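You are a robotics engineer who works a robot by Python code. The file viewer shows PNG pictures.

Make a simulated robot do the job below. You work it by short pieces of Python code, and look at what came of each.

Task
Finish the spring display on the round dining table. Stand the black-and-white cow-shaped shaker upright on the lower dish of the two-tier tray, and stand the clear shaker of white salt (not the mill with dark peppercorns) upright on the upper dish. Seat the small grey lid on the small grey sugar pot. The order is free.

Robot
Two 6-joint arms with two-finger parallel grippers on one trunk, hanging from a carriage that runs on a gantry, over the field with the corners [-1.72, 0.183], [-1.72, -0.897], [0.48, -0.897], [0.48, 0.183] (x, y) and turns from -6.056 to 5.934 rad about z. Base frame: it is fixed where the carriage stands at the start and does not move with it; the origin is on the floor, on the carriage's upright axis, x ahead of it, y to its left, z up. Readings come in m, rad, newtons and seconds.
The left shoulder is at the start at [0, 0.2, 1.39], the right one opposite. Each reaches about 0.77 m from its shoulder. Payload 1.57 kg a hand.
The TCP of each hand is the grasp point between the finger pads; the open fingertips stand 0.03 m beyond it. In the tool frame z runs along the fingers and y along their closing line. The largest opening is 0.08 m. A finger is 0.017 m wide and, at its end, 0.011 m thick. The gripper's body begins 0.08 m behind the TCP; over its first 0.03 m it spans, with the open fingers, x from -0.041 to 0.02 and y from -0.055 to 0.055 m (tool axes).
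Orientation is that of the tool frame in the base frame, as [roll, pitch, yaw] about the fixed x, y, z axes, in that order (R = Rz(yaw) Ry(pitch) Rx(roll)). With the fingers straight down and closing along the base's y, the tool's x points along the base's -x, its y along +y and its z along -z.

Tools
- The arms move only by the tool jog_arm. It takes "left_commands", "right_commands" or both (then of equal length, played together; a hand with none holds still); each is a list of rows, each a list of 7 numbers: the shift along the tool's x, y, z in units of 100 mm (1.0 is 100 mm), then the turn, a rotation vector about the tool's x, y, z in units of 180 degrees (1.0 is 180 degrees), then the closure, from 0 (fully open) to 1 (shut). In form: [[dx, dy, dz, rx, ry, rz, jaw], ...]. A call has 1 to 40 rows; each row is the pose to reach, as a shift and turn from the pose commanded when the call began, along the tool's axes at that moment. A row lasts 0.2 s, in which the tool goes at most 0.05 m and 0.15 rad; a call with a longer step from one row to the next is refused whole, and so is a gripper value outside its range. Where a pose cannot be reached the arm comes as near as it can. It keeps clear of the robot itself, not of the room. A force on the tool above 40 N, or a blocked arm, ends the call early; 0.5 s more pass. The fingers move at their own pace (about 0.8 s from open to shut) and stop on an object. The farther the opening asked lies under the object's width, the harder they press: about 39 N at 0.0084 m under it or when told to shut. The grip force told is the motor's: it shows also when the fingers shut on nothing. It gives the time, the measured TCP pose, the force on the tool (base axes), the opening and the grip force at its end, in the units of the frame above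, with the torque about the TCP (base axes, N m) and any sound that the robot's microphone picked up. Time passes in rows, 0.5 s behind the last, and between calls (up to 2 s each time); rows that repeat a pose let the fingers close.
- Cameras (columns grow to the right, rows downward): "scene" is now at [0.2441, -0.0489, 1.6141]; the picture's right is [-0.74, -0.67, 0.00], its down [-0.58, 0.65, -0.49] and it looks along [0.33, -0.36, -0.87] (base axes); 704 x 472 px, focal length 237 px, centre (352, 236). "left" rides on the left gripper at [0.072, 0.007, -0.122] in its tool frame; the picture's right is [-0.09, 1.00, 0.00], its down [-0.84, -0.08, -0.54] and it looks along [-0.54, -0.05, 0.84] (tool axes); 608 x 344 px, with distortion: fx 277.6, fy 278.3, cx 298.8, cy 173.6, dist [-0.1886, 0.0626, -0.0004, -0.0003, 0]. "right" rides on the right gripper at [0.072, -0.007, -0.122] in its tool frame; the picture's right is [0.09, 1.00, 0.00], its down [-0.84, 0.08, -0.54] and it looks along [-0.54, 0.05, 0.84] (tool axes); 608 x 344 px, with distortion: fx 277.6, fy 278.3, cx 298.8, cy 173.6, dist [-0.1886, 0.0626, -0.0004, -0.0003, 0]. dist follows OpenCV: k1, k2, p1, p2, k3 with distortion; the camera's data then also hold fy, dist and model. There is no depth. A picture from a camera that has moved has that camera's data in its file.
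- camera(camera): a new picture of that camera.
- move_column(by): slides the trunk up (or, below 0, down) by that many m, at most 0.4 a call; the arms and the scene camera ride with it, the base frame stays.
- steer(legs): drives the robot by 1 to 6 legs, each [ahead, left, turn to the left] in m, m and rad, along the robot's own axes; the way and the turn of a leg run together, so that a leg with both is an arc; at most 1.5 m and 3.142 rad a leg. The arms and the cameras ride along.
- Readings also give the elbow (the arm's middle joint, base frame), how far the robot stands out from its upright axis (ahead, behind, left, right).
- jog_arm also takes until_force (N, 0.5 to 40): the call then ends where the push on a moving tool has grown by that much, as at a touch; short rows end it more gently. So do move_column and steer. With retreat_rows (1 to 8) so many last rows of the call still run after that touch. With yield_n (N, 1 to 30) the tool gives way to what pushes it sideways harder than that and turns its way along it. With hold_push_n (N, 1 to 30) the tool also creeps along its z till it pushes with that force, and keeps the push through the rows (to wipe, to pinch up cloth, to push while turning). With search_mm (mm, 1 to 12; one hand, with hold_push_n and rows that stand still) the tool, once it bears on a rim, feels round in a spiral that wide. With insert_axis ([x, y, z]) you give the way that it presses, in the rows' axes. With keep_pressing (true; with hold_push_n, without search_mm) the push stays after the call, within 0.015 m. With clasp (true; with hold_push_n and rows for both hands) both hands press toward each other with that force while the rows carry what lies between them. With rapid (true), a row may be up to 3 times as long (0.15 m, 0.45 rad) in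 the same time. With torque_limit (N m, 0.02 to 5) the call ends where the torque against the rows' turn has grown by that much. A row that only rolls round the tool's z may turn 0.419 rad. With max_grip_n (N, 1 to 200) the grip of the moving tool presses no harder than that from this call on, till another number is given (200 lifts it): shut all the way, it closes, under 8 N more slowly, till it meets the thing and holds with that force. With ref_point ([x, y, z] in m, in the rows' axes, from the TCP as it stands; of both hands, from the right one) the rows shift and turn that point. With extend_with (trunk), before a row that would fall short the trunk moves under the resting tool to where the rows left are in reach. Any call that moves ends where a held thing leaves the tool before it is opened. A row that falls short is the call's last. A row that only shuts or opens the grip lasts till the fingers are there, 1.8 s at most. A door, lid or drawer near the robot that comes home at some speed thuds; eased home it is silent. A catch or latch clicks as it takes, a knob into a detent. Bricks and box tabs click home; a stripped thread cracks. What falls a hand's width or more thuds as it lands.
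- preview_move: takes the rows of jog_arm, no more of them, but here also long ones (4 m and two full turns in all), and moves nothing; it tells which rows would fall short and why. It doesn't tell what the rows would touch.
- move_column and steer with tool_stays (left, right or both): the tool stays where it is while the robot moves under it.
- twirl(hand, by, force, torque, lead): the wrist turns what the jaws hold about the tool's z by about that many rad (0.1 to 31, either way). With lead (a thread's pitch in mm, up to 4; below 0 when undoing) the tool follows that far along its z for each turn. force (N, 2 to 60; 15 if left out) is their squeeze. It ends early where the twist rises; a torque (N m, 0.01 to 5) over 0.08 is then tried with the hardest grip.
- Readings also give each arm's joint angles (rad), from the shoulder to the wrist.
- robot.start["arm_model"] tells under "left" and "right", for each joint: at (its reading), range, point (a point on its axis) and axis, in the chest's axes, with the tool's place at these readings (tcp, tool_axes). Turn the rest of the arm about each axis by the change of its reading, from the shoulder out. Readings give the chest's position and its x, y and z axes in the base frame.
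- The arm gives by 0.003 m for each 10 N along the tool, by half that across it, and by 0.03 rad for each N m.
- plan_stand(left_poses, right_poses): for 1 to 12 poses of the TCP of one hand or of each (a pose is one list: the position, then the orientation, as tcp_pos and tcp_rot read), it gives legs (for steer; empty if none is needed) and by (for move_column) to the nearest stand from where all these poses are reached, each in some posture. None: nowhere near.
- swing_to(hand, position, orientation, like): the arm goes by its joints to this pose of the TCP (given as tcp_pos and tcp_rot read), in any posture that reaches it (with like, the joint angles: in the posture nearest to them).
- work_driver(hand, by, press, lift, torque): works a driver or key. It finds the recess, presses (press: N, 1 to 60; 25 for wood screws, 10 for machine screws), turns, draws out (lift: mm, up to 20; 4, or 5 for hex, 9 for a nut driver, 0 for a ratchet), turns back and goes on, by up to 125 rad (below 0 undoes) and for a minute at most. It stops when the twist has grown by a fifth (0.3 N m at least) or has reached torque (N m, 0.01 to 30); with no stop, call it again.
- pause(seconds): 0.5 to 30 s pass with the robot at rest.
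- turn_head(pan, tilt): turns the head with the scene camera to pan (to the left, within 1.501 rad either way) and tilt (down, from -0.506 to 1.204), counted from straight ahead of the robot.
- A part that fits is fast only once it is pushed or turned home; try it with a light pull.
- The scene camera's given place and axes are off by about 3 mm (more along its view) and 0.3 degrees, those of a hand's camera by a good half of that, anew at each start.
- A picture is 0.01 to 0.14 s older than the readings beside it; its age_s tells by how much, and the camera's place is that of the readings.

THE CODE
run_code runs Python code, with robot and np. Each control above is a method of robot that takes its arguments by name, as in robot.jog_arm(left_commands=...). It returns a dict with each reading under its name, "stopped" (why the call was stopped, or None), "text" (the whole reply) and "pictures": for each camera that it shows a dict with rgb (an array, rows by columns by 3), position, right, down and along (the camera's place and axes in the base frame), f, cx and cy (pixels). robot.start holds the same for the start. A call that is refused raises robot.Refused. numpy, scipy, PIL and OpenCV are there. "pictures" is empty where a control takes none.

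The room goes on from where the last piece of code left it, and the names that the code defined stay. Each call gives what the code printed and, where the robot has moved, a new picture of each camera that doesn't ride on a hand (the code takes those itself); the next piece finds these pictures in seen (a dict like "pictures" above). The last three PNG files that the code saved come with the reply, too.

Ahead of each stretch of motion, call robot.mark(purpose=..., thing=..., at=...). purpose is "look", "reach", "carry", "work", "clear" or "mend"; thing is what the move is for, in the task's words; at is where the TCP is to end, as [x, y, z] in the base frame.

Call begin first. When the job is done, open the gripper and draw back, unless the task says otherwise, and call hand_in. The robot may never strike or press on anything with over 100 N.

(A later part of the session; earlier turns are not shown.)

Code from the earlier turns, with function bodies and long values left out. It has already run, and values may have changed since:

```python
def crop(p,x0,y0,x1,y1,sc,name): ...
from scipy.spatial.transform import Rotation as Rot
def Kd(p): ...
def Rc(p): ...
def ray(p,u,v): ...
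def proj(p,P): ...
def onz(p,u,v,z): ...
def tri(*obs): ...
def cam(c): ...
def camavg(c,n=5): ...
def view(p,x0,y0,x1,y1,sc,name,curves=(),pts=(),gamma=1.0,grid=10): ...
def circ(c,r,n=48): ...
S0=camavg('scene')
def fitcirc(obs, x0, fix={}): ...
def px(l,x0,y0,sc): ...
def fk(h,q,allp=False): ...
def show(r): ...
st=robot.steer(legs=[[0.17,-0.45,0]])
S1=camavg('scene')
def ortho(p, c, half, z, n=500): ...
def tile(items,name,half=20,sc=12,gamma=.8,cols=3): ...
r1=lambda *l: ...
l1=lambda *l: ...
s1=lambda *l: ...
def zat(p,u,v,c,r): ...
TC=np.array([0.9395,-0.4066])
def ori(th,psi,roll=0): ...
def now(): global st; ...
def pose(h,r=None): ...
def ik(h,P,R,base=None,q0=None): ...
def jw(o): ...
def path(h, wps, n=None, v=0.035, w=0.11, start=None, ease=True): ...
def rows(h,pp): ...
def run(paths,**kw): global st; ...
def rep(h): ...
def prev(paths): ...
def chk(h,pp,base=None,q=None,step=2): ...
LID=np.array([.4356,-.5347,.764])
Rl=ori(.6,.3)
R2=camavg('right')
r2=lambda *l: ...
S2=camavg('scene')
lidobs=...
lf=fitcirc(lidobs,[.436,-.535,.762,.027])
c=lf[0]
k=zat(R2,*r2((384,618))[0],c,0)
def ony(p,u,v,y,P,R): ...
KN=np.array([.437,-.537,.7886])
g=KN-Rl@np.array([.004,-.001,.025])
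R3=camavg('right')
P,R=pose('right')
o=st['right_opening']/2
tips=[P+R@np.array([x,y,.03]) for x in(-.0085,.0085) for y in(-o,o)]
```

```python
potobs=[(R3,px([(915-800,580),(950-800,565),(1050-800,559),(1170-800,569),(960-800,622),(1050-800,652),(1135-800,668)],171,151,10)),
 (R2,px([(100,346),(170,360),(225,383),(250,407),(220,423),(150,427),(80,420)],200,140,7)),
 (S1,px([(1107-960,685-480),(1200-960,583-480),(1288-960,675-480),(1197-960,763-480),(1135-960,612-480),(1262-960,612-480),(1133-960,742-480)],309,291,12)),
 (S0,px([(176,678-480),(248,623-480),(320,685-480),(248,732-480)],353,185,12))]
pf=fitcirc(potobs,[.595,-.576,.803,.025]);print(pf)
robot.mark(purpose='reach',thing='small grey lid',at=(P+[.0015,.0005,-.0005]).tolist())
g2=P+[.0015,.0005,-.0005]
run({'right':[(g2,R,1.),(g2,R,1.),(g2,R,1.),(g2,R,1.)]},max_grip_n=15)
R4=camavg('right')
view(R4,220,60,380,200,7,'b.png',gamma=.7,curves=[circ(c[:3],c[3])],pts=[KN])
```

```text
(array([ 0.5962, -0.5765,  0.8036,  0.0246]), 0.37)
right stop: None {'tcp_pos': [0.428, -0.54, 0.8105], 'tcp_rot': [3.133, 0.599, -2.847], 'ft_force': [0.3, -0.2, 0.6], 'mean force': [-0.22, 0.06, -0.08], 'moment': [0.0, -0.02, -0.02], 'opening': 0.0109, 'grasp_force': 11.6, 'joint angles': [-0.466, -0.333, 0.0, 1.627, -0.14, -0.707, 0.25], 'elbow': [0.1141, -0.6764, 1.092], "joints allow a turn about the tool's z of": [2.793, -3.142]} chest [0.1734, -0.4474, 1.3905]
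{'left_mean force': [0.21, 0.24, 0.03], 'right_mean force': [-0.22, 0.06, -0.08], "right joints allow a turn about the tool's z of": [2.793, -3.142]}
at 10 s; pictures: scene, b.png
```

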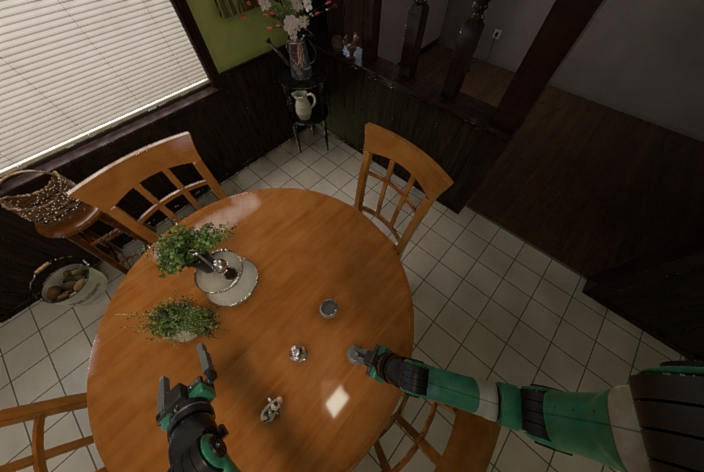

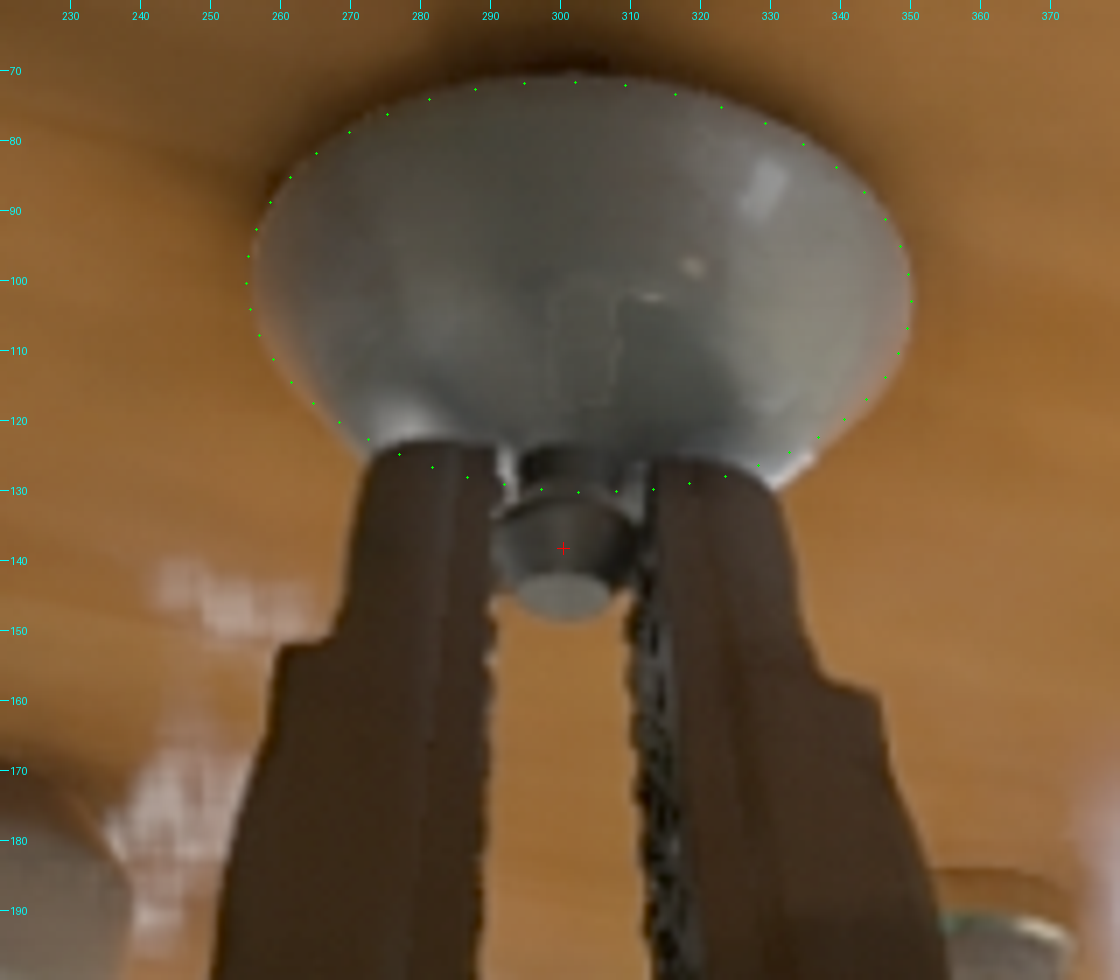

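```python
Pg,Rg=pose('right')
lid_t=Rg.T@(c[:3]+[-.0005,0,0]-Pg);print(lid_t)
POT=pf[0][:3]
tgt=POT+[0,0,.021]-Rg@lid_t;print(tgt)
pp=path('right',[(Pg+[.005,-.001,.02],Rg,1),(Pg+[.07,-.016,.057],Rg,1),(tgt,Rg,1)],v=.028)
chk('right',pp);prev({'right':pp})
robot.mark(purpose='carry',thing='small grey lid',at=tgt.tolist())
run({'right':pp})
R5=camavg('right');P,R=pose('right')
view(R5,220,0,380,160,7,'b.png',gamma=.7,curves=[circ(P+R@lid_t,c[3]),circ(POT,.0246)])
```

```text
[0.0183 0.0002 0.0426]
[ 0.5878 -0.5797  0.8701]
[ 0.43  -0.54   0.823] [-0.46 -0.34  0.    1.69 -0.13 -0.75  0.23] 0.0 elb [ 0.11 -0.68  1.09] j5 [ 0.17 -0.65  1.04] j6 [ 0.31 -0.58  1.01]
[ 0.456 -0.546  0.852] [-0.37 -0.3   0.    1.79 -0.04 -0.89  0.09] 0.0 elb [ 0.12 -0.67  1.09] j5 [ 0.19 -0.64  1.05] j6 [ 0.33 -0.58  1.04]
[ 0.509 -0.559  0.868] [-0.23 -0.17  0.    1.73  0.06 -0.96 -0.09] 0.002 elb [ 0.16 -0.65  1.09] j5 [ 0.23 -0.63  1.05] j6 [ 0.39 -0.6   1.05]
[ 0.557 -0.571  0.87 ] [-0.14 -0.02  0.    1.58  0.11 -0.96 -0.19] 0.003 elb [ 0.2  -0.64  1.09] j5 [ 0.28 -0.63  1.05] j6 [ 0.43 -0.61  1.05]
[ 0.588 -0.58   0.87 ] [-0.1   0.08  0.    1.47  0.14 -0.96 -0.25] 0.002 elb [ 0.23 -0.64  1.09] j5 [ 0.31 -0.63  1.06] j6 [ 0.47 -0.62  1.05]
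right hand would fall short: row 6, 7, 8 (row 6: joint 5 at its end (1 is at the shoulder); short by 0.018 m and 0.017 rad; the last pose is in reach with the trunk moved by 0.05 m; with extend_with the robot looks for a place from which the rows are in reach)
right stop: stopped in row 7 (right hand): the held thing left the tool; the commanded pose is now the measured one {'tcp_pos': [0.5233, -0.5627, 0.8639], 'tcp_rot': [3.137, 0.601, -2.842], 'ft_force': [0.0, -0.4, -0.3], 'moment': [0.01, -0.01, 0.0], 'opening': 0.0002, 'grasp_force': 25.8, 'joint angles': [-0.188, -0.113, 0.0, 1.677, 0.08, -0.969, -0.134], 'elbow': [0.1727, -0.6475, 1.0857], 'hand out of reach, approached as far as the arm can': 'row 6 (row 6: joint 5 at its end (1 is at the shoulder); short by 0.009 m and 0.017 rad)', "joints allow a turn about the tool's z of": [3.142, -2.793]} chest [0.1734, -0.4474, 1.3905]
{'right hand out of reach, approached as far as the arm can': 'row 6 (row 6: joint 5 at its end (1 is at the shoulder); short by 0.009 m and 0.017 rad)', "right joints allow a turn about the tool's z of": [3.142, -2.793], 'stopped in row 7 (right hand)': 'the held thing left the tool; the commanded pose is now the measured one'}
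at 12 s; pictures: scene, b.png
```

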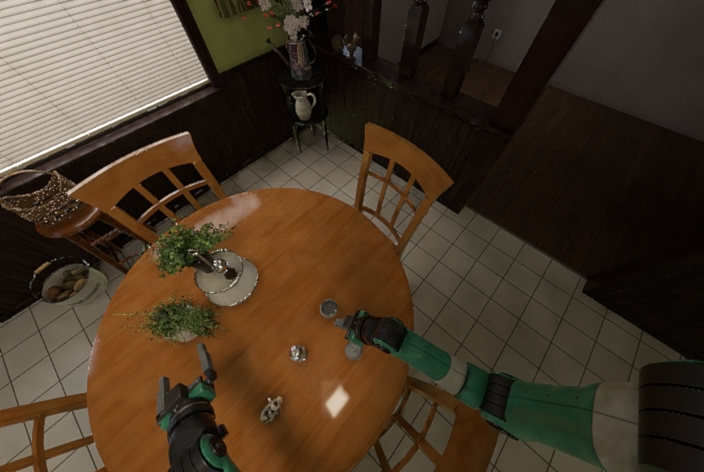

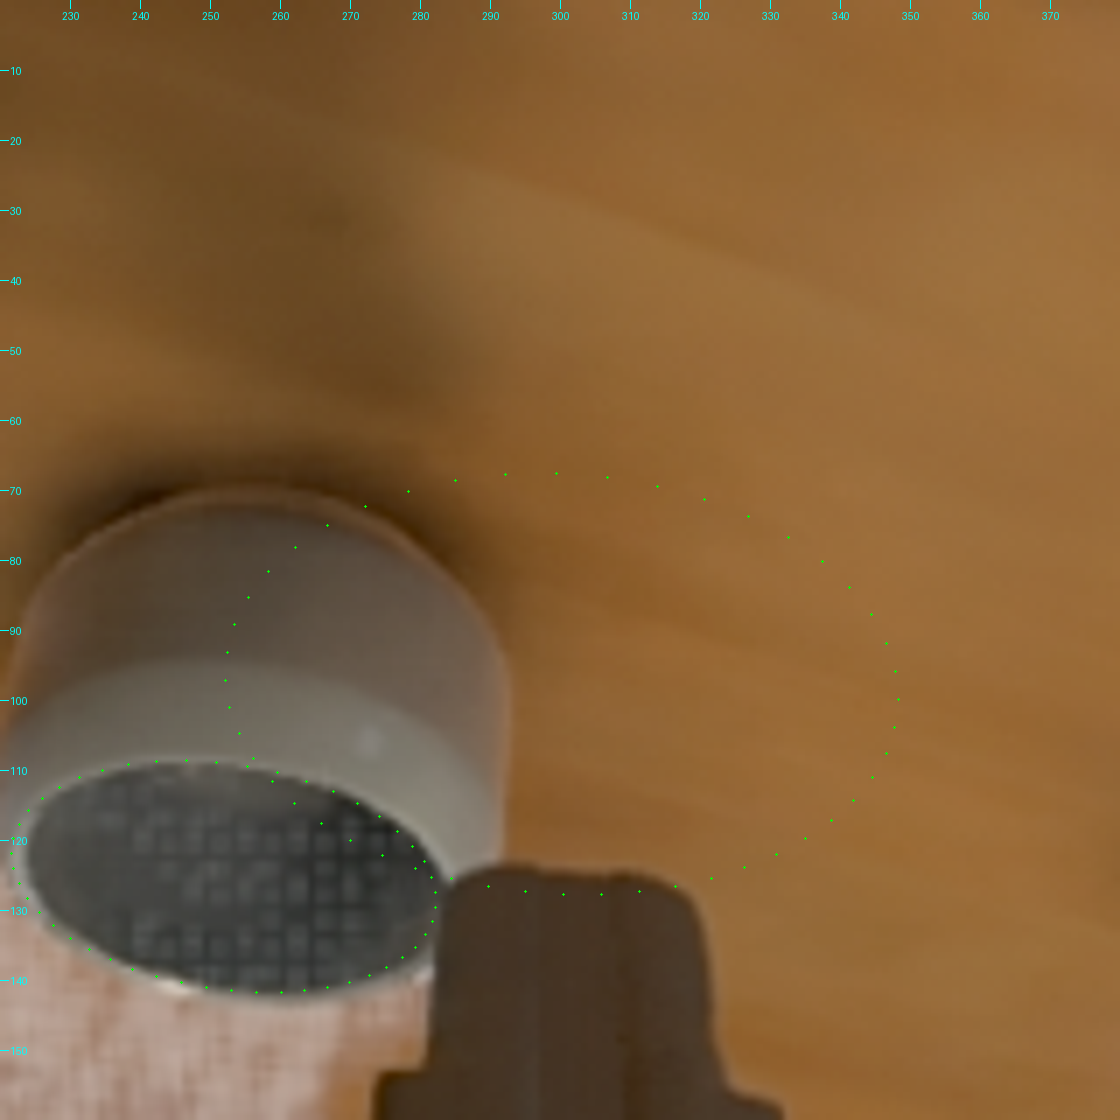

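```python
print(st['text'])
S3=camavg('scene')
tile([(S2,LID),(S3,LID)],'a.png',half=22,sc=14,cols=2)
C0=np.array(st['chest position'])
for dz in (.06,.085):
  for th in (0.1,.2,.3,.4):
    print(dz,th)
    Rt=ori(th,.3)
    for L in [(.45,-.535,.788),(.45,-.535,.82),(.52,-.555,.845),(.596,-.5765,.845),(.596,-.5765,.826)]:
        P=np.array(L)-Rt@[0,0,.022]
        q,e,pts=ik('right',P,Rt,base=[*(C0+[0,0,dz]),0]);print('  ',L,q.round(2),round(e,4))
```

```text
time: 11.7
left_tcp_pos: [0.6919, -0.2446, 1.0125]
left_tcp_rot: [-3.141, 1.0, -3.137]
left_ft_force: [-0.2, 0.2, 0.4]
left_moment: [0.0, 0.0, -0.01]
left_opening: 0.0799
left_grasp_force: 0.1
left_joint angles: [0.0, 0.208, 0.0, 1.648, 0.0, -0.855, 0.0]
left_elbow: [0.2675, -0.2477, 1.0993]
right_tcp_pos: [0.5233, -0.5627, 0.8639]
right_tcp_rot: [3.137, 0.601, -2.842]
right_ft_force: [0.0, -0.4, -0.3]
right_moment: [0.01, -0.01, 0.0]
right_opening: 0.0002
right_grasp_force: 25.8
right_joint angles: [-0.188, -0.113, 0.0, 1.677, 0.08, -0.969, -0.134]
right_elbow: [0.1727, -0.6475, 1.0857]
right hand out of reach, approached as far as the arm can: row 6 (row 6: joint 5 at its end (1 is at the shoulder); short by 0.009 m and 0.017 rad)
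right joints allow a turn about the tool's z of: [3.142, -2.793]
trunk travel left (down, up): [-0.55, 0.086]
robot x, y, heading: [0.1738, -0.4483, 0.001]
stands out: [0.549, 0.094, 0.263, 0.273]
chest position: [0.1734, -0.4474, 1.3905]
chest axes: [[1.0, 0.0029, 0.0], [-0.0029, 1.0, 0.0], [0.0, 0.0, 1.0]]
head pan, tilt: [-0.838, 1.059]
stopped in row 7 (right hand): the held thing left the tool; the commanded pose is now the measured one
[334 332]
[334 332]
0.06 0.1
   (0.45, -0.535, 0.788) [-0.39  0.13  0.    0.98 -0.01 -0.96  0.1 ] 0.0167
   (0.45, -0.535, 0.82) [-0.39  0.01  0.    1.2  -0.01 -0.96  0.1 ] 0.0401
   (0.52, -0.555, 0.845) [-0.26  0.77  0.    0.03  0.01 -0.83 -0.05] 0.0386
   (0.596, -0.5765, 0.845) [-0.16  0.68  0.    0.38  0.02 -0.96 -0.15] 0.0001
   (0.596, -0.5765, 0.826) [-0.16  0.7   0.    0.25  0.02 -0.82 -0.15] 0.0094
0.06 0.2
   (0.45, -0.535, 0.788) [-0.4   0.03  0.    1.14 -0.02 -0.96  0.11] 0.0038
   (0.45, -0.535, 0.82) [-0.4  -0.06  0.    1.32 -0.02 -0.96  0.11] 0.0246
   (0.52, -0.555, 0.845) [-0.25  0.13  0.    1.16  0.01 -0.96 -0.05] 0.035
   (0.596, -0.5765, 0.845) [-0.15  0.53  0.    0.62  0.04 -0.96 -0.17] 0.0072
   (0.596, -0.5765, 0.826) [-0.15  0.58  0.    0.47  0.04 -0.85 -0.18] 0.0
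0.06 0.3
   (0.45, -0.535, 0.788) [-0.41 -0.04  0.    1.21 -0.04 -0.87  0.13] 0.0
   (0.45, -0.535, 0.82) [-0.41 -0.1   0.    1.4  -0.04 -0.96  0.13] 0.0082
   (0.52, -0.555, 0.845) [-0.25  0.06  0.    1.28  0.02 -0.96 -0.06] 0.0198
   (0.596, -0.5765, 0.845) [-0.14  0.38  0.    0.89  0.06 -0.96 -0.19] 0.0033
   (0.596, -0.5765, 0.826) [-0.14  0.42  0.    0.73  0.06 -0.86 -0.2 ] 0.0
0.06 0.4
   (0.45, -0.535, 0.788) [-0.42 -0.1   0.    1.23 -0.07 -0.74  0.17] 0.0
   (0.45, -0.535, 0.82) [-0.42 -0.15  0.    1.44 -0.06 -0.89  0.15] 0.0
   (0.52, -0.555, 0.845) [-0.24  0.01  0.    1.37  0.03 -0.96 -0.07] 0.0036
   (0.596, -0.5765, 0.845) [-0.13  0.28  0.    1.01  0.09 -0.9  -0.21] 0.0
   (0.596, -0.5765, 0.826) [-0.13  0.33  0.    0.85  0.1  -0.79 -0.23] 0.0
0.085 0.1
   (0.45, -0.535, 0.788) [-0.39  0.19  0.    0.83 -0.01 -0.92  0.1 ] 0.0
   (0.45, -0.535, 0.82) [-0.39  0.1   0.    1.03 -0.01 -0.96  0.1 ] 0.0222
   (0.52, -0.555, 0.845) [-0.26  0.45  0.    0.59  0.01 -0.96 -0.05] 0.0236
   (0.596, -0.5765, 0.845) [-0.16  0.69  0.    0.25  0.02 -0.8  -0.15] 0.0128
   (0.596, -0.5765, 0.826) [-0.16  0.66  0.    0.25  0.02 -0.74 -0.15] 0.024
0.085 0.2
   (0.45, -0.535, 0.788) [-0.4   0.1   0.    0.94 -0.03 -0.84  0.12] 0.0
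   (0.45, -0.535, 0.82) [-0.4   0.01  0.    1.18 -0.02 -0.96  0.11] 0.0086
   (0.52, -0.555, 0.845) [-0.25  0.21  0.    1.    0.01 -0.96 -0.05] 0.0169
   (0.596, -0.5765, 0.845) [-0.15  0.66  0.    0.25  0.05 -0.71 -0.18] 0.0009
   (0.596, -0.5765, 0.826) [-0.15  0.63  0.    0.25  0.05 -0.65 -0.18] 0.0129
0.085 0.3
   (0.45, -0.535, 0.788) [-0.41  0.03  0.    1.   -0.05 -0.73  0.14] 0.0
   (0.45, -0.535, 0.82) [-0.41 -0.05  0.    1.25 -0.04 -0.91  0.13] 0.0
   (0.52, -0.555, 0.845) [-0.25  0.12  0.    1.16  0.02 -0.96 -0.06] 0.0037
   (0.596, -0.5765, 0.845) [-0.14  0.45  0.    0.65  0.07 -0.81 -0.2 ] 0.0
   (0.596, -0.5765, 0.826) [-0.14  0.6   0.    0.25  0.09 -0.55 -0.23] 0.0033
0.085 0.4
   (0.45, -0.535, 0.788) [-0.42 -0.03  0.    1.03 -0.09 -0.6   0.19] 0.0
   (0.45, -0.535, 0.82) [-0.42 -0.11  0.    1.28 -0.07 -0.77  0.16] 0.0
   (0.52, -0.555, 0.845) [-0.24  0.05  0.    1.22  0.03 -0.87 -0.07] 0.0
   (0.596, -0.5765, 0.845) [-0.13  0.35  0.    0.79  0.1  -0.74 -0.23] 0.0
   (0.596, -0.5765, 0.826) [-0.13  0.45  0.    0.51  0.13 -0.56 -0.27] 0.0
at 12 s; pictures: a.png
```

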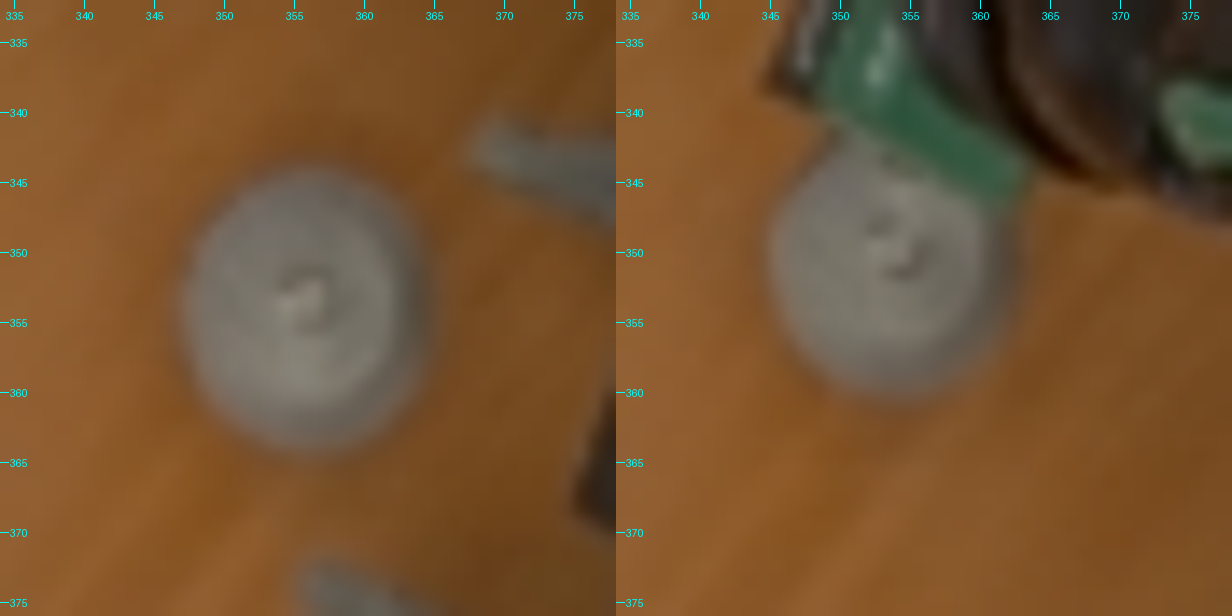

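```python
print([j for _,_,j in pp])
dL=onz(S3,353.6,350.4,.765)-onz(S2,356.0,354.0,.765);print(dL)
KN2=KN+dL;Rl=ori(.28,.3)
g=KN2-Rl@np.array([.003,-.0005,.022]);pre=g+[.002,0,.016]
robot.mark(purpose='mend',thing='small grey lid',at=g.tolist())
st=robot.move_column(by=0.072,tool_stays='right');rep('right')
P,R=pose('right')
pp=path('right',[((P+pre)/2+[0,0,.006],ori(.45,.3),jw(.03)),(pre,Rl,jw(.03))])
pp=[(a,b,jw(.03)) for a,b,_ in pp]
def go(paths,**kw):
    t=robot.preview_move(**{h+'_commands':rows(h,pp) for h,pp in paths.items()})['text']
    if 'every row is in reach' not in t: raise RuntimeError(t)
    return run(paths,**kw)
go({'right':pp},max_grip_n=200)
R6=camavg('right')
view(R6,220,30,380,190,7,'b.png',gamma=.7,curves=[circ(c[:3]+dL,c[3])],pts=[KN2])
```

```text
[1.0, 1.0, 1.0, 1.0, 1.0, 1.0, 1.0, 1.0, 1.0]
[ 0.0127 -0.0026  0.    ]
right stop: None {'tcp_pos': [0.5236, -0.5626, 0.8635], 'tcp_rot': [3.135, 0.601, -2.843], 'ft_force': [-0.7, 0.3, 0.0], 'moment': [0.01, 0.05, 0.01], 'opening': 0.0002, 'grasp_force': 26.0, 'joint angles': [-0.188, -0.035, 0.0, 1.271, 0.11, -0.641, -0.178], 'elbow': [0.194, -0.6397, 1.1568]} chest [0.1729, -0.4461, 1.4626]
right stop: None {'tcp_pos': [0.4476, -0.5402, 0.8289], 'tcp_rot': [-3.137, 0.278, -2.84], 'ft_force': [0.2, 0.3, 0.5], 'moment': [0.02, -0.01, 0.0], 'opening': 0.0298, 'grasp_force': 0.0, 'joint angles': [-0.382, -0.031, 0.0, 1.243, -0.033, -0.935, 0.099], 'elbow': [0.196, -0.6392, 1.1566], "joints allow a turn about the tool's z of": [2.793, -2.967]} chest [0.1728, -0.4461, 1.4623]
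{"right joints allow a turn about the tool's z of": [2.793, -2.967]}
at 15 s; pictures: scene, b.png
```

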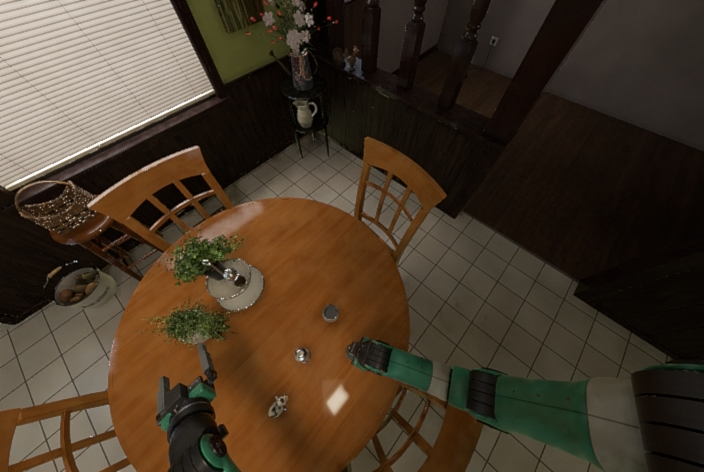

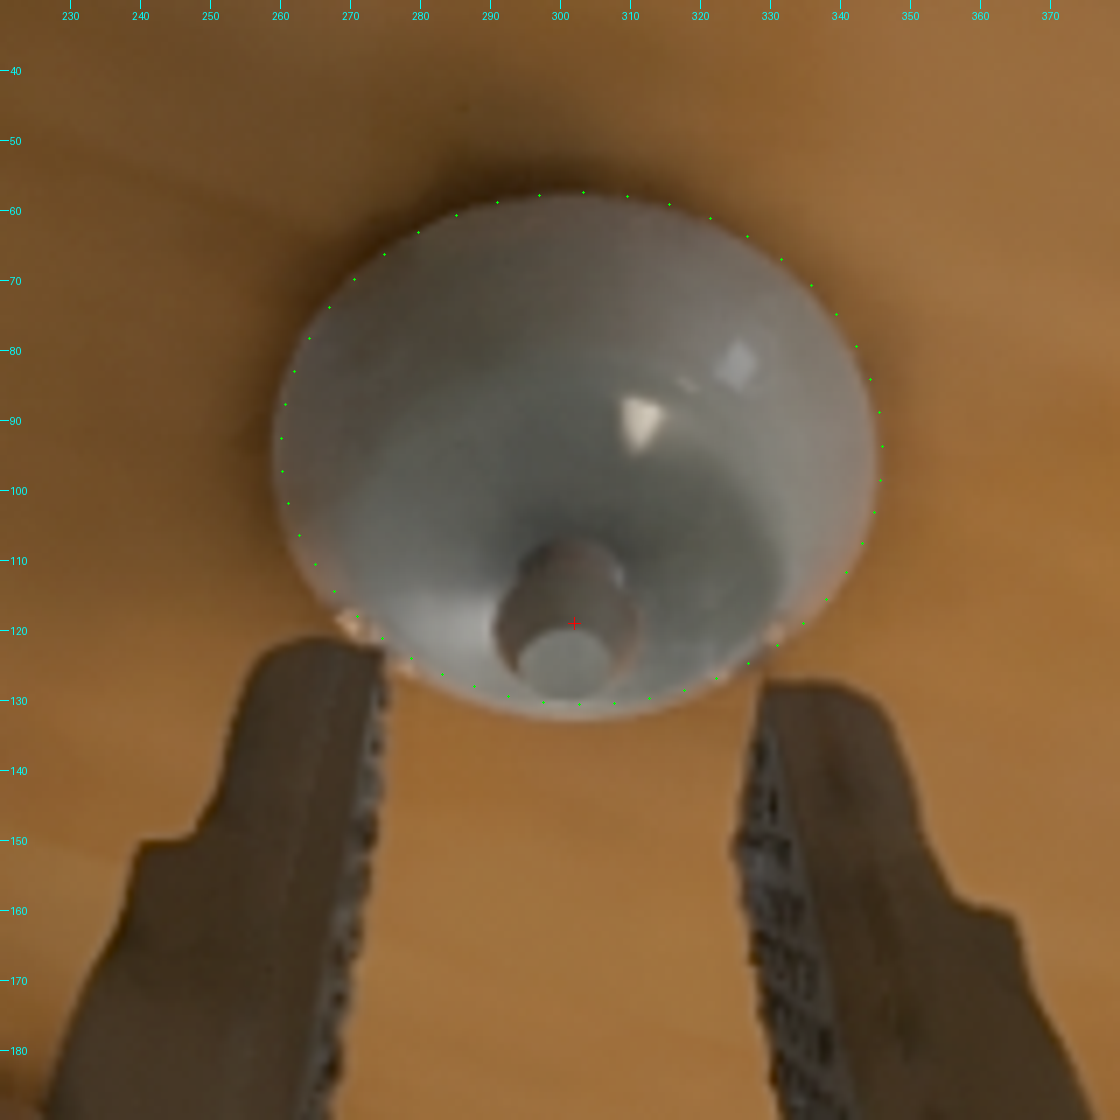

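```python
KN2=onz(R6,301.0,119.6,.7886);print(KN2)
g=KN2-Rl@np.array([.003,-.0005,.023])
robot.mark(purpose='mend',thing='small grey lid',at=g.tolist())
pp=[(a,b,jw(.021)) for a,b,_ in path('right',[(g,Rl,None)],n=6)]
go({'right':pp},until_force=2.5)
R7=camavg('right');P,R=pose('right');print(g,R.T@(KN2-P))
view(R7,220,30,380,190,7,'b.png',gamma=.7,curves=[circ([*KN2[:2],c[2]],c[3])],pts=[KN2])
```

```text
[ 0.4504 -0.54    0.7886]
right stop: stopped in row 6 (right hand): the force on the tool changed by as much as was asked; the commanded pose now lies on the row's line, as far along as the tool got {'tcp_pos': [0.4477, -0.5397, 0.8112], 'tcp_rot': [-3.137, 0.278, -2.84], 'ft_force': [-0.2, 0.5, 0.5], 'moment': [0.01, 0.02, -0.01], 'opening': 0.0211, 'grasp_force': 0.0, 'joint angles': [-0.38, 0.005, 0.0, 1.117, -0.035, -0.845, 0.101], 'elbow': [0.2054, -0.6332, 1.1586], "joints allow a turn about the tool's z of": [2.793, -2.967]} chest [0.1729, -0.4461, 1.4623]
{"right joints allow a turn about the tool's z of": [2.793, -2.967], 'stopped in row 6 (right hand)': "the force on the tool changed by as much as was asked; the commanded pose now lies on the row's line, as far along as the tool got"}
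[ 0.4469 -0.5406  0.8115] [ 0.0038 -0.001   0.0224]
at 17 s; pictures: scene, b.png
```

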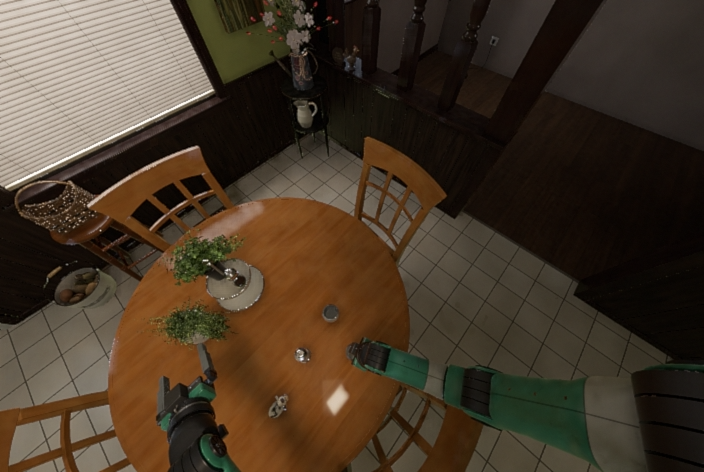

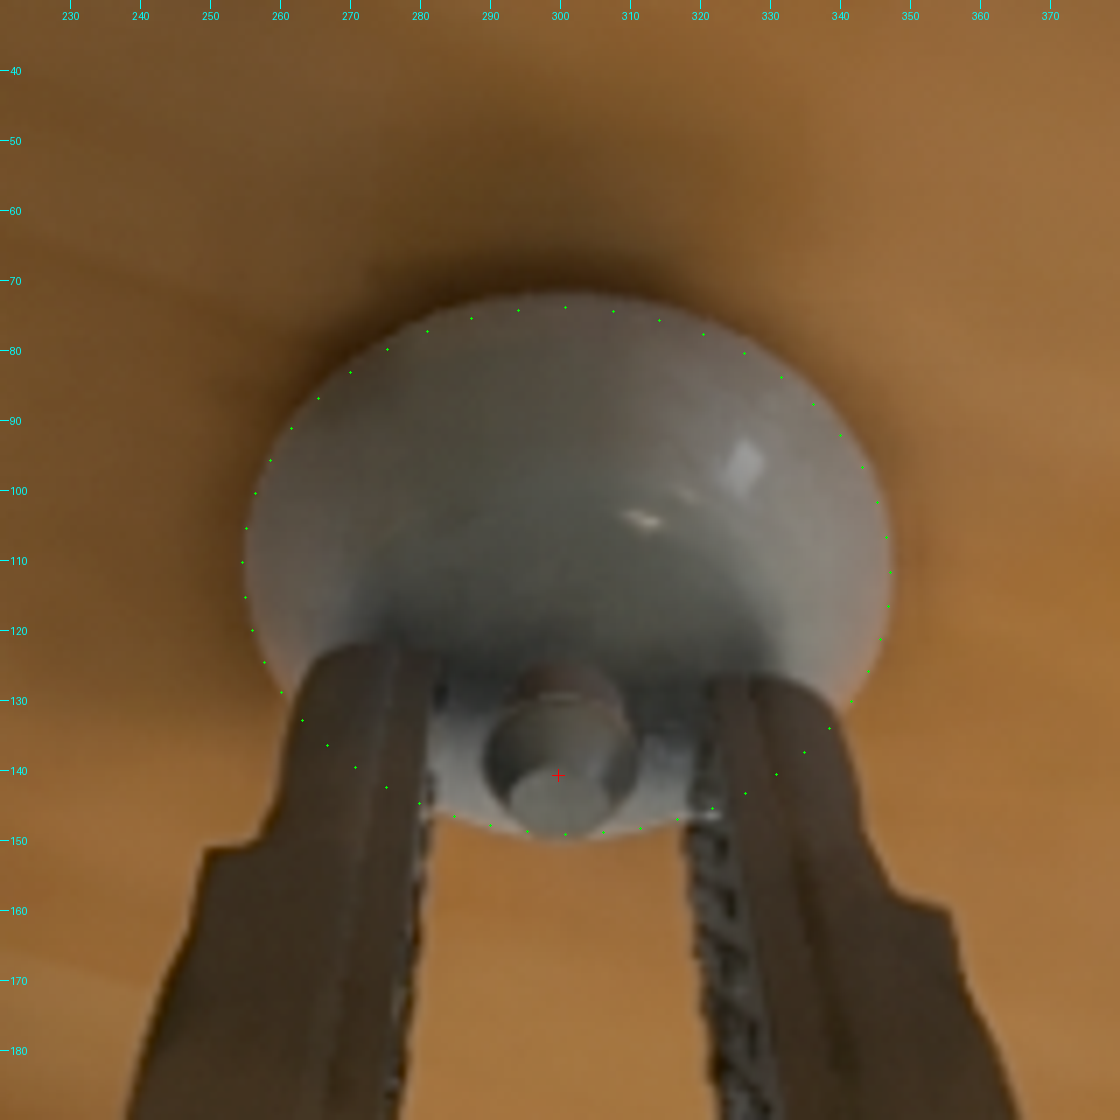

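```python
g2=P+[-.0019,-.0006,.0007]
go({'right':[(g2,R,jw(.021)),(g2,R,1.)]})
R8=camavg('right');P,R=pose('right')
view(R8,220,30,380,190,7,'b.png',gamma=.7,curves=[circ([*KN2[:2],c[2]],c[3])],pts=[KN2])
```

```text
right stop: None {'tcp_pos': [0.4447, -0.543, 0.8114], 'tcp_rot': [3.136, 0.274, -2.841], 'ft_force': [0.1, -0.2, -0.7], 'moment': [-0.01, 0.08, 0.04], 'opening': 0.0101, 'grasp_force': 39.1, 'joint angles': [-0.374, -0.003, 0.0, 1.133, -0.019, -0.855, 0.087], 'elbow': [0.2026, -0.6368, 1.1573], "joints allow a turn about the tool's z of": [2.793, -2.967]} chest [0.1728, -0.4461, 1.4623]
{"right joints allow a turn about the tool's z of": [2.793, -2.967]}
at 18 s; pictures: scene, b.png
```

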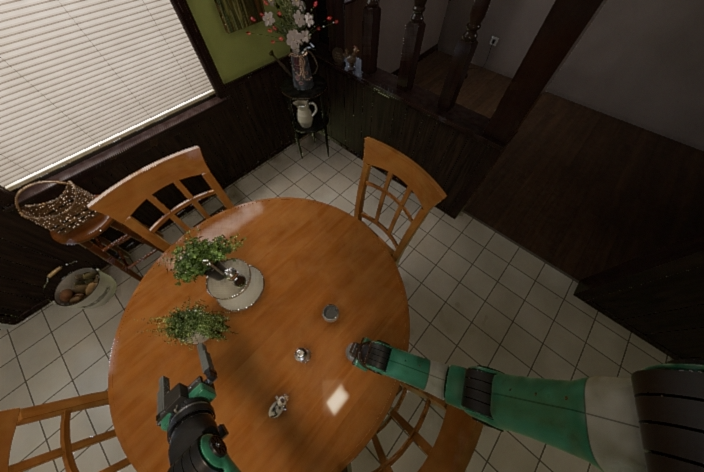

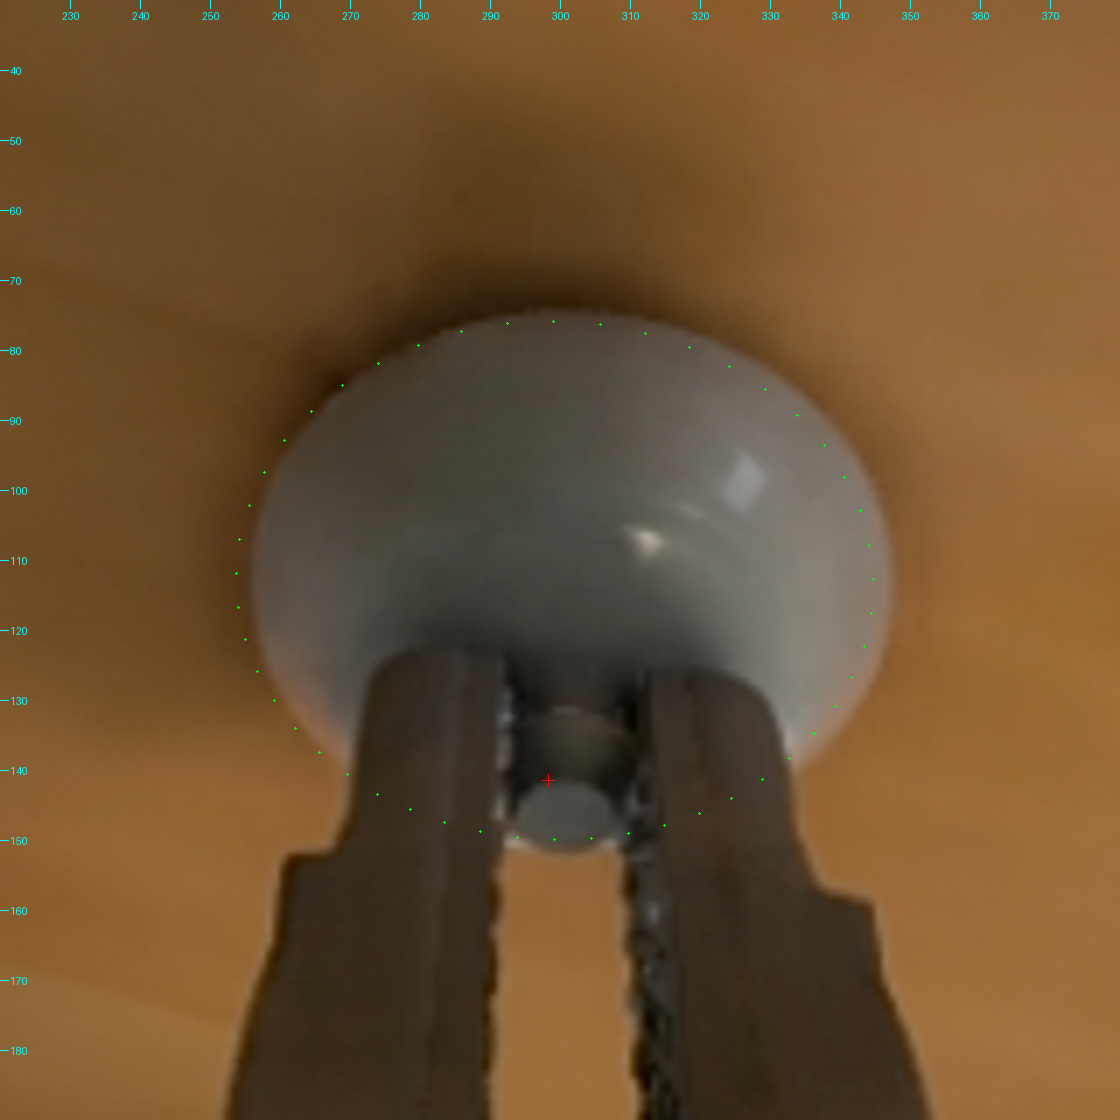

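```python
Pg,Rg=pose('right')
lf=fitcirc([(R8,px([(251,570),(290,440),(420,338),(565,311),(700,337),(830,430),(893,580),(860,695),(280,680)],220,30,7))],[*KN2[:2],.765,.029],{2:.765});print(lf)
lid_t=Rg.T@(lf[0][:3]-Pg);print(lid_t)
pf=fitcirc(potobs+[(R5,px([(25,855),(70,795),(190,761),(330,790),(430,862),(400,957),(280,993),(130,965),(50,912)],220,0,7))],[.595,-.576,.803,.025]);print(pf)
POT=pf[0][:3]
tgt=POT+[0,0,.019]-Rg@lid_t;print(tgt)
tl=lambda a:Rg@Rot.from_euler('y',-a).as_matrix()
pp=path('right',[(Pg+[.003,-.001,.018],tl(.02),1),(Pg+[.065,-.017,.054],tl(.12),1),(tgt,Rg,1)],v=.024)
chk('right',pp,step=1)
robot.mark(purpose='carry',thing='small grey lid',at=tgt.tolist())
go({'right':pp})
R9=camavg('right');P,R=pose('right')
view(R9,220,0,380,160,7,'b.png',gamma=.7,curves=[circ(P+R@lid_t,c[3]),circ(POT,.0246)])
print(P+R@lid_t-POT)
```

```text
(array([ 0.4491, -0.539 ,  0.765 ,  0.0293]), 0.39)
[0.0073 0.0022 0.0461]
(array([ 0.5958, -0.5759,  0.8037,  0.0242]), 0.45)
[ 0.5914 -0.5799  0.8691]
[ 0.446 -0.543  0.821] [-0.37 -0.03  0.    1.21 -0.02 -0.89  0.08] 0.0 elb [ 0.2  -0.64  1.16] j5 [ 0.25 -0.62  1.1 ] j6 [ 0.39 -0.56  1.04]
[ 0.45  -0.545  0.834] [-0.36 -0.06  0.    1.29 -0.01 -0.93  0.07] 0.0 elb [ 0.19 -0.64  1.16] j5 [ 0.24 -0.62  1.1 ] j6 [ 0.39 -0.57  1.05]
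[ 0.462 -0.548  0.846] [-0.33 -0.06  0.    1.34 -0.   -0.95  0.03] 0.0 elb [ 0.19 -0.64  1.16] j5 [ 0.25 -0.62  1.1 ] j6 [ 0.39 -0.57  1.06]
[ 0.483 -0.553  0.858] [-0.28 -0.04  0.    1.36  0.02 -0.95 -0.03] 0.0 elb [ 0.19 -0.64  1.16] j5 [ 0.26 -0.62  1.11] j6 [ 0.41 -0.58  1.07]
[ 0.506 -0.559  0.865] [-0.23  0.01  0.    1.33  0.04 -0.94 -0.08] 0.0 elb [ 0.21 -0.64  1.16] j5 [ 0.27 -0.62  1.11] j6 [ 0.42 -0.59  1.07]
[ 0.527 -0.564  0.867] [-0.2   0.08  0.    1.25  0.05 -0.95 -0.13] 0.0 elb [ 0.23 -0.63  1.16] j5 [ 0.29 -0.62  1.11] j6 [ 0.45 -0.59  1.08]
[ 0.548 -0.569  0.868] [-0.17  0.17  0.    1.15  0.06 -0.96 -0.16] 0.0 elb [ 0.26 -0.63  1.17] j5 [ 0.32 -0.62  1.12] j6 [ 0.47 -0.59  1.08]
[ 0.567 -0.574  0.869] [-0.15  0.26  0.    1.03  0.07 -0.96 -0.18] 0.0 elb [ 0.28 -0.63  1.18] j5 [ 0.34 -0.62  1.13] j6 [ 0.5  -0.6   1.08]
[ 0.582 -0.578  0.869] [-0.13  0.35  0.    0.9   0.07 -0.96 -0.2 ] 0.0 elb [ 0.31 -0.63  1.19] j5 [ 0.37 -0.62  1.13] j6 [ 0.52 -0.6   1.08]
[ 0.591 -0.58   0.869] [-0.13  0.42  0.    0.79  0.06 -0.94 -0.2 ] 0.0 elb [ 0.33 -0.63  1.2 ] j5 [ 0.39 -0.62  1.14] j6 [ 0.53 -0.6   1.09]
right stop: None {'tcp_pos': [0.592, -0.5791, 0.8703], 'tcp_rot': [3.14, 0.28, -2.843], 'ft_force': [-0.8, 0.4, 0.6], 'moment': [-0.02, -0.01, -0.02], 'opening': 0.0101, 'grasp_force': 39.1, 'joint angles': [-0.127, 0.417, 0.0, 0.799, 0.063, -0.941, -0.197], 'elbow': [0.3242, -0.626, 1.2006], "joints allow a turn about the tool's z of": [3.142, -2.793]} chest [0.1728, -0.4461, 1.4623]
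{"right joints allow a turn about the tool's z of": [3.142, -2.793]}
[0.001  0.0007 0.0202]
at 20 s; pictures: scene, b.png
```

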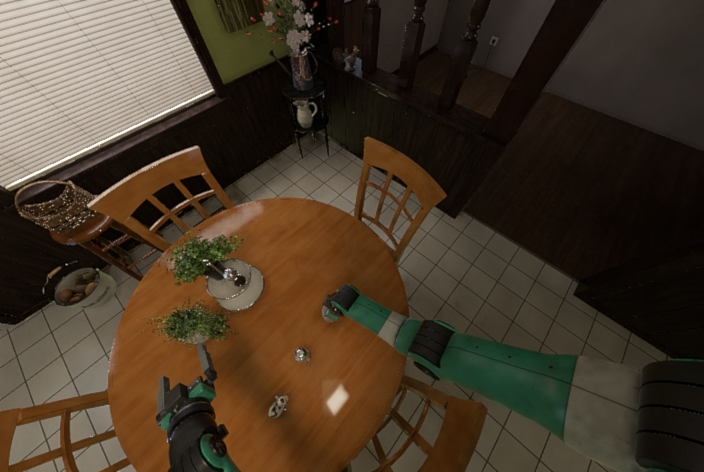

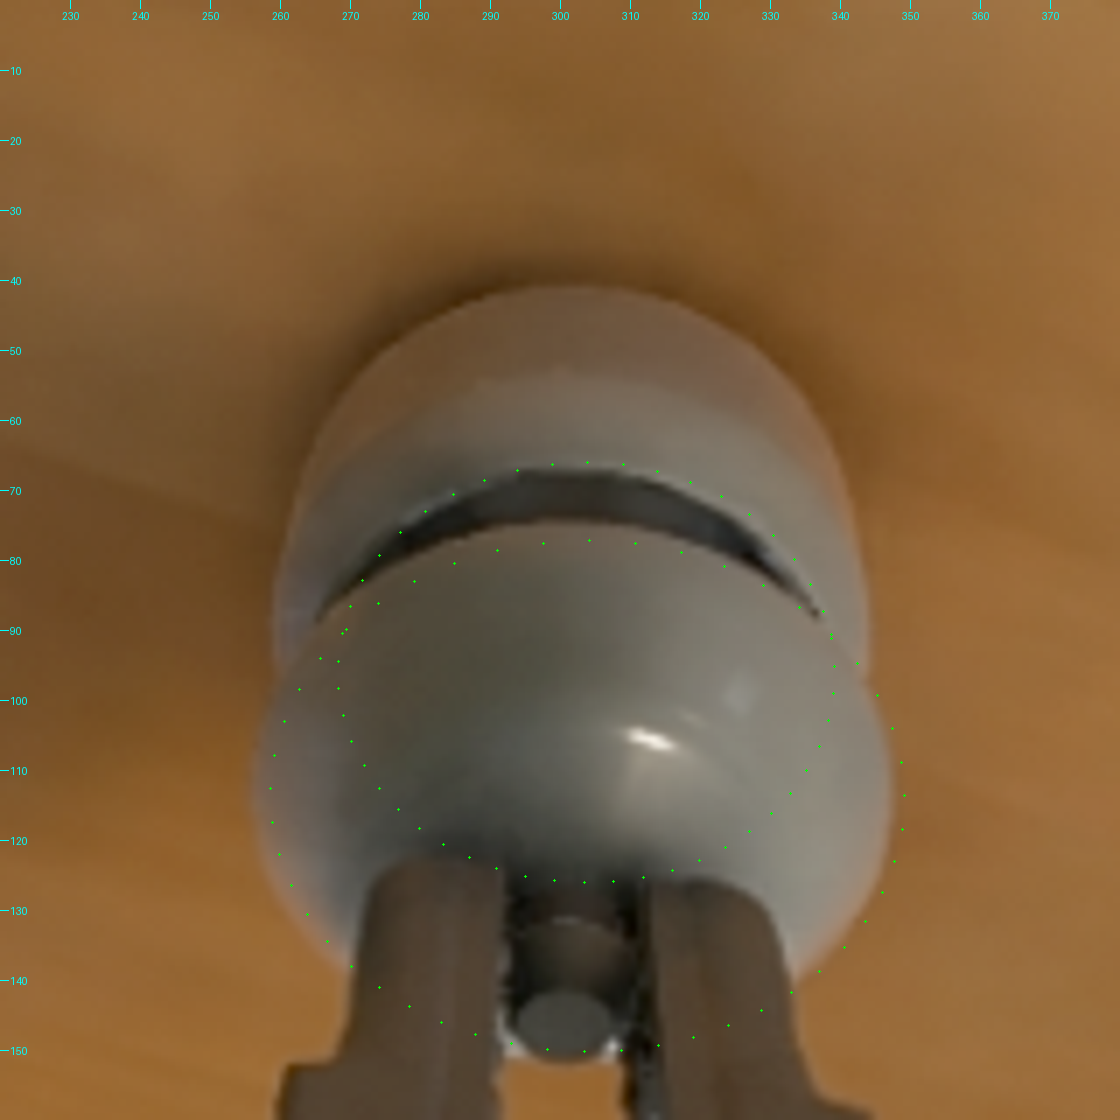

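```python
lf=fitcirc([(R9,px([(251,780),(290,650),(420,548),(565,521),(700,547),(830,640),(893,790),(860,905),(280,890)],220,0,7))],[*POT[:2],.824,.029],{3:.0293});print(lf)
lf=fitcirc([(R9,px([(251,780),(290,650),(420,548),(565,521),(700,547),(830,640),(893,790),(860,905),(280,890)],220,0,7))],[*POT[:2],.824,.029],{2:.8235});print(lf)
po=[(R9,px([(316,620),(345,575),(400,525),(480,483),(570,468),(660,480),(740,520),(795,572),(821,616)],220,0,7))]
for z in(.8017,.8037,.8057):print(fitcirc(po,[*POT,.025],{2:z}))
print(R9['position']-(P+R@[.072,-.007,-.122]),R8['position']-(Pg+Rg@[.072,-.007,-.122]))
L2=camavg('left');print(proj(L2,POT))
```

```text
(array([ 0.5957, -0.5774,  0.8244,  0.0293]), 0.37)
(array([ 0.5964, -0.5771,  0.8235,  0.0295]), 0.37)
(array([ 0.6002, -0.5756,  0.8017,  0.0271]), 0.25)
(array([ 0.599 , -0.5761,  0.8037,  0.0268]), 0.25)
(array([ 0.5977, -0.5766,  0.8057,  0.0264]), 0.25)
[-0.0009 -0.0007  0.0002] [0.0005 0.0019 0.0001]
[[-250941.8937 -182517.94  ]]
at 20 s; pictures: none, as the robot has not moved
```

```python
P,R=pose('right')
t=P+[.0008,.0003,-.025]
robot.mark(purpose='carry',thing='small grey lid',at=(P+[.0008,.0003,-.0205]).tolist())
go({'right':path('right',[(t,R,1)],n=9,ease=False)},until_force=4)
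R10=camavg('right');P,R=pose('right')
view(R10,220,20,380,180,7,'b.png',gamma=.7,curves=[circ(POT,.0293)])
print(P+R@lid_t-POT);print(st['text'][-400:])
```

```text
right stop: stopped in row 9 (right hand): the force on the tool changed by as much as was asked; the commanded pose now lies on the row's line, as far along as the tool got {'tcp_pos': [0.5913, -0.5775, 0.8513], 'tcp_rot': [3.14, 0.282, -2.843], 'ft_force': [0.6, 0.8, -0.2], 'moment': [0.0, -0.01, 0.01], 'opening': 0.0101, 'grasp_force': 39.2, 'joint angles': [-0.131, 0.506, 0.0, 0.543, 0.072, -0.771, -0.209], 'elbow': [0.3472, -0.6203, 1.2116], "joints allow a turn about the tool's z of": [3.142, -2.793]} chest [0.1729, -0.4461, 1.4623]
{"right joints allow a turn about the tool's z of": [3.142, -2.793], 'stopped in row 9 (right hand)': "the force on the tool changed by as much as was asked; the commanded pose now lies on the row's line, as far along as the tool got"}
[0.0004 0.0023 0.0013]
 0.014]
robot x, y, heading: [0.1739, -0.4483, 0.001]
stands out: [0.549, 0.094, 0.263, 0.27]
chest position: [0.1729, -0.4461, 1.4623]
chest axes: [[1.0, 0.0029, 0.0], [-0.0029, 1.0, 0.0], [0.0, 0.0, 1.0]]
head pan, tilt: [-0.838, 1.059]
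stopped in row 9 (right hand): the force on the tool changed by as much as was asked; the commanded pose now lies on the row's line, as far along as the tool got
at 22 s; pictures: scene, b.png
```

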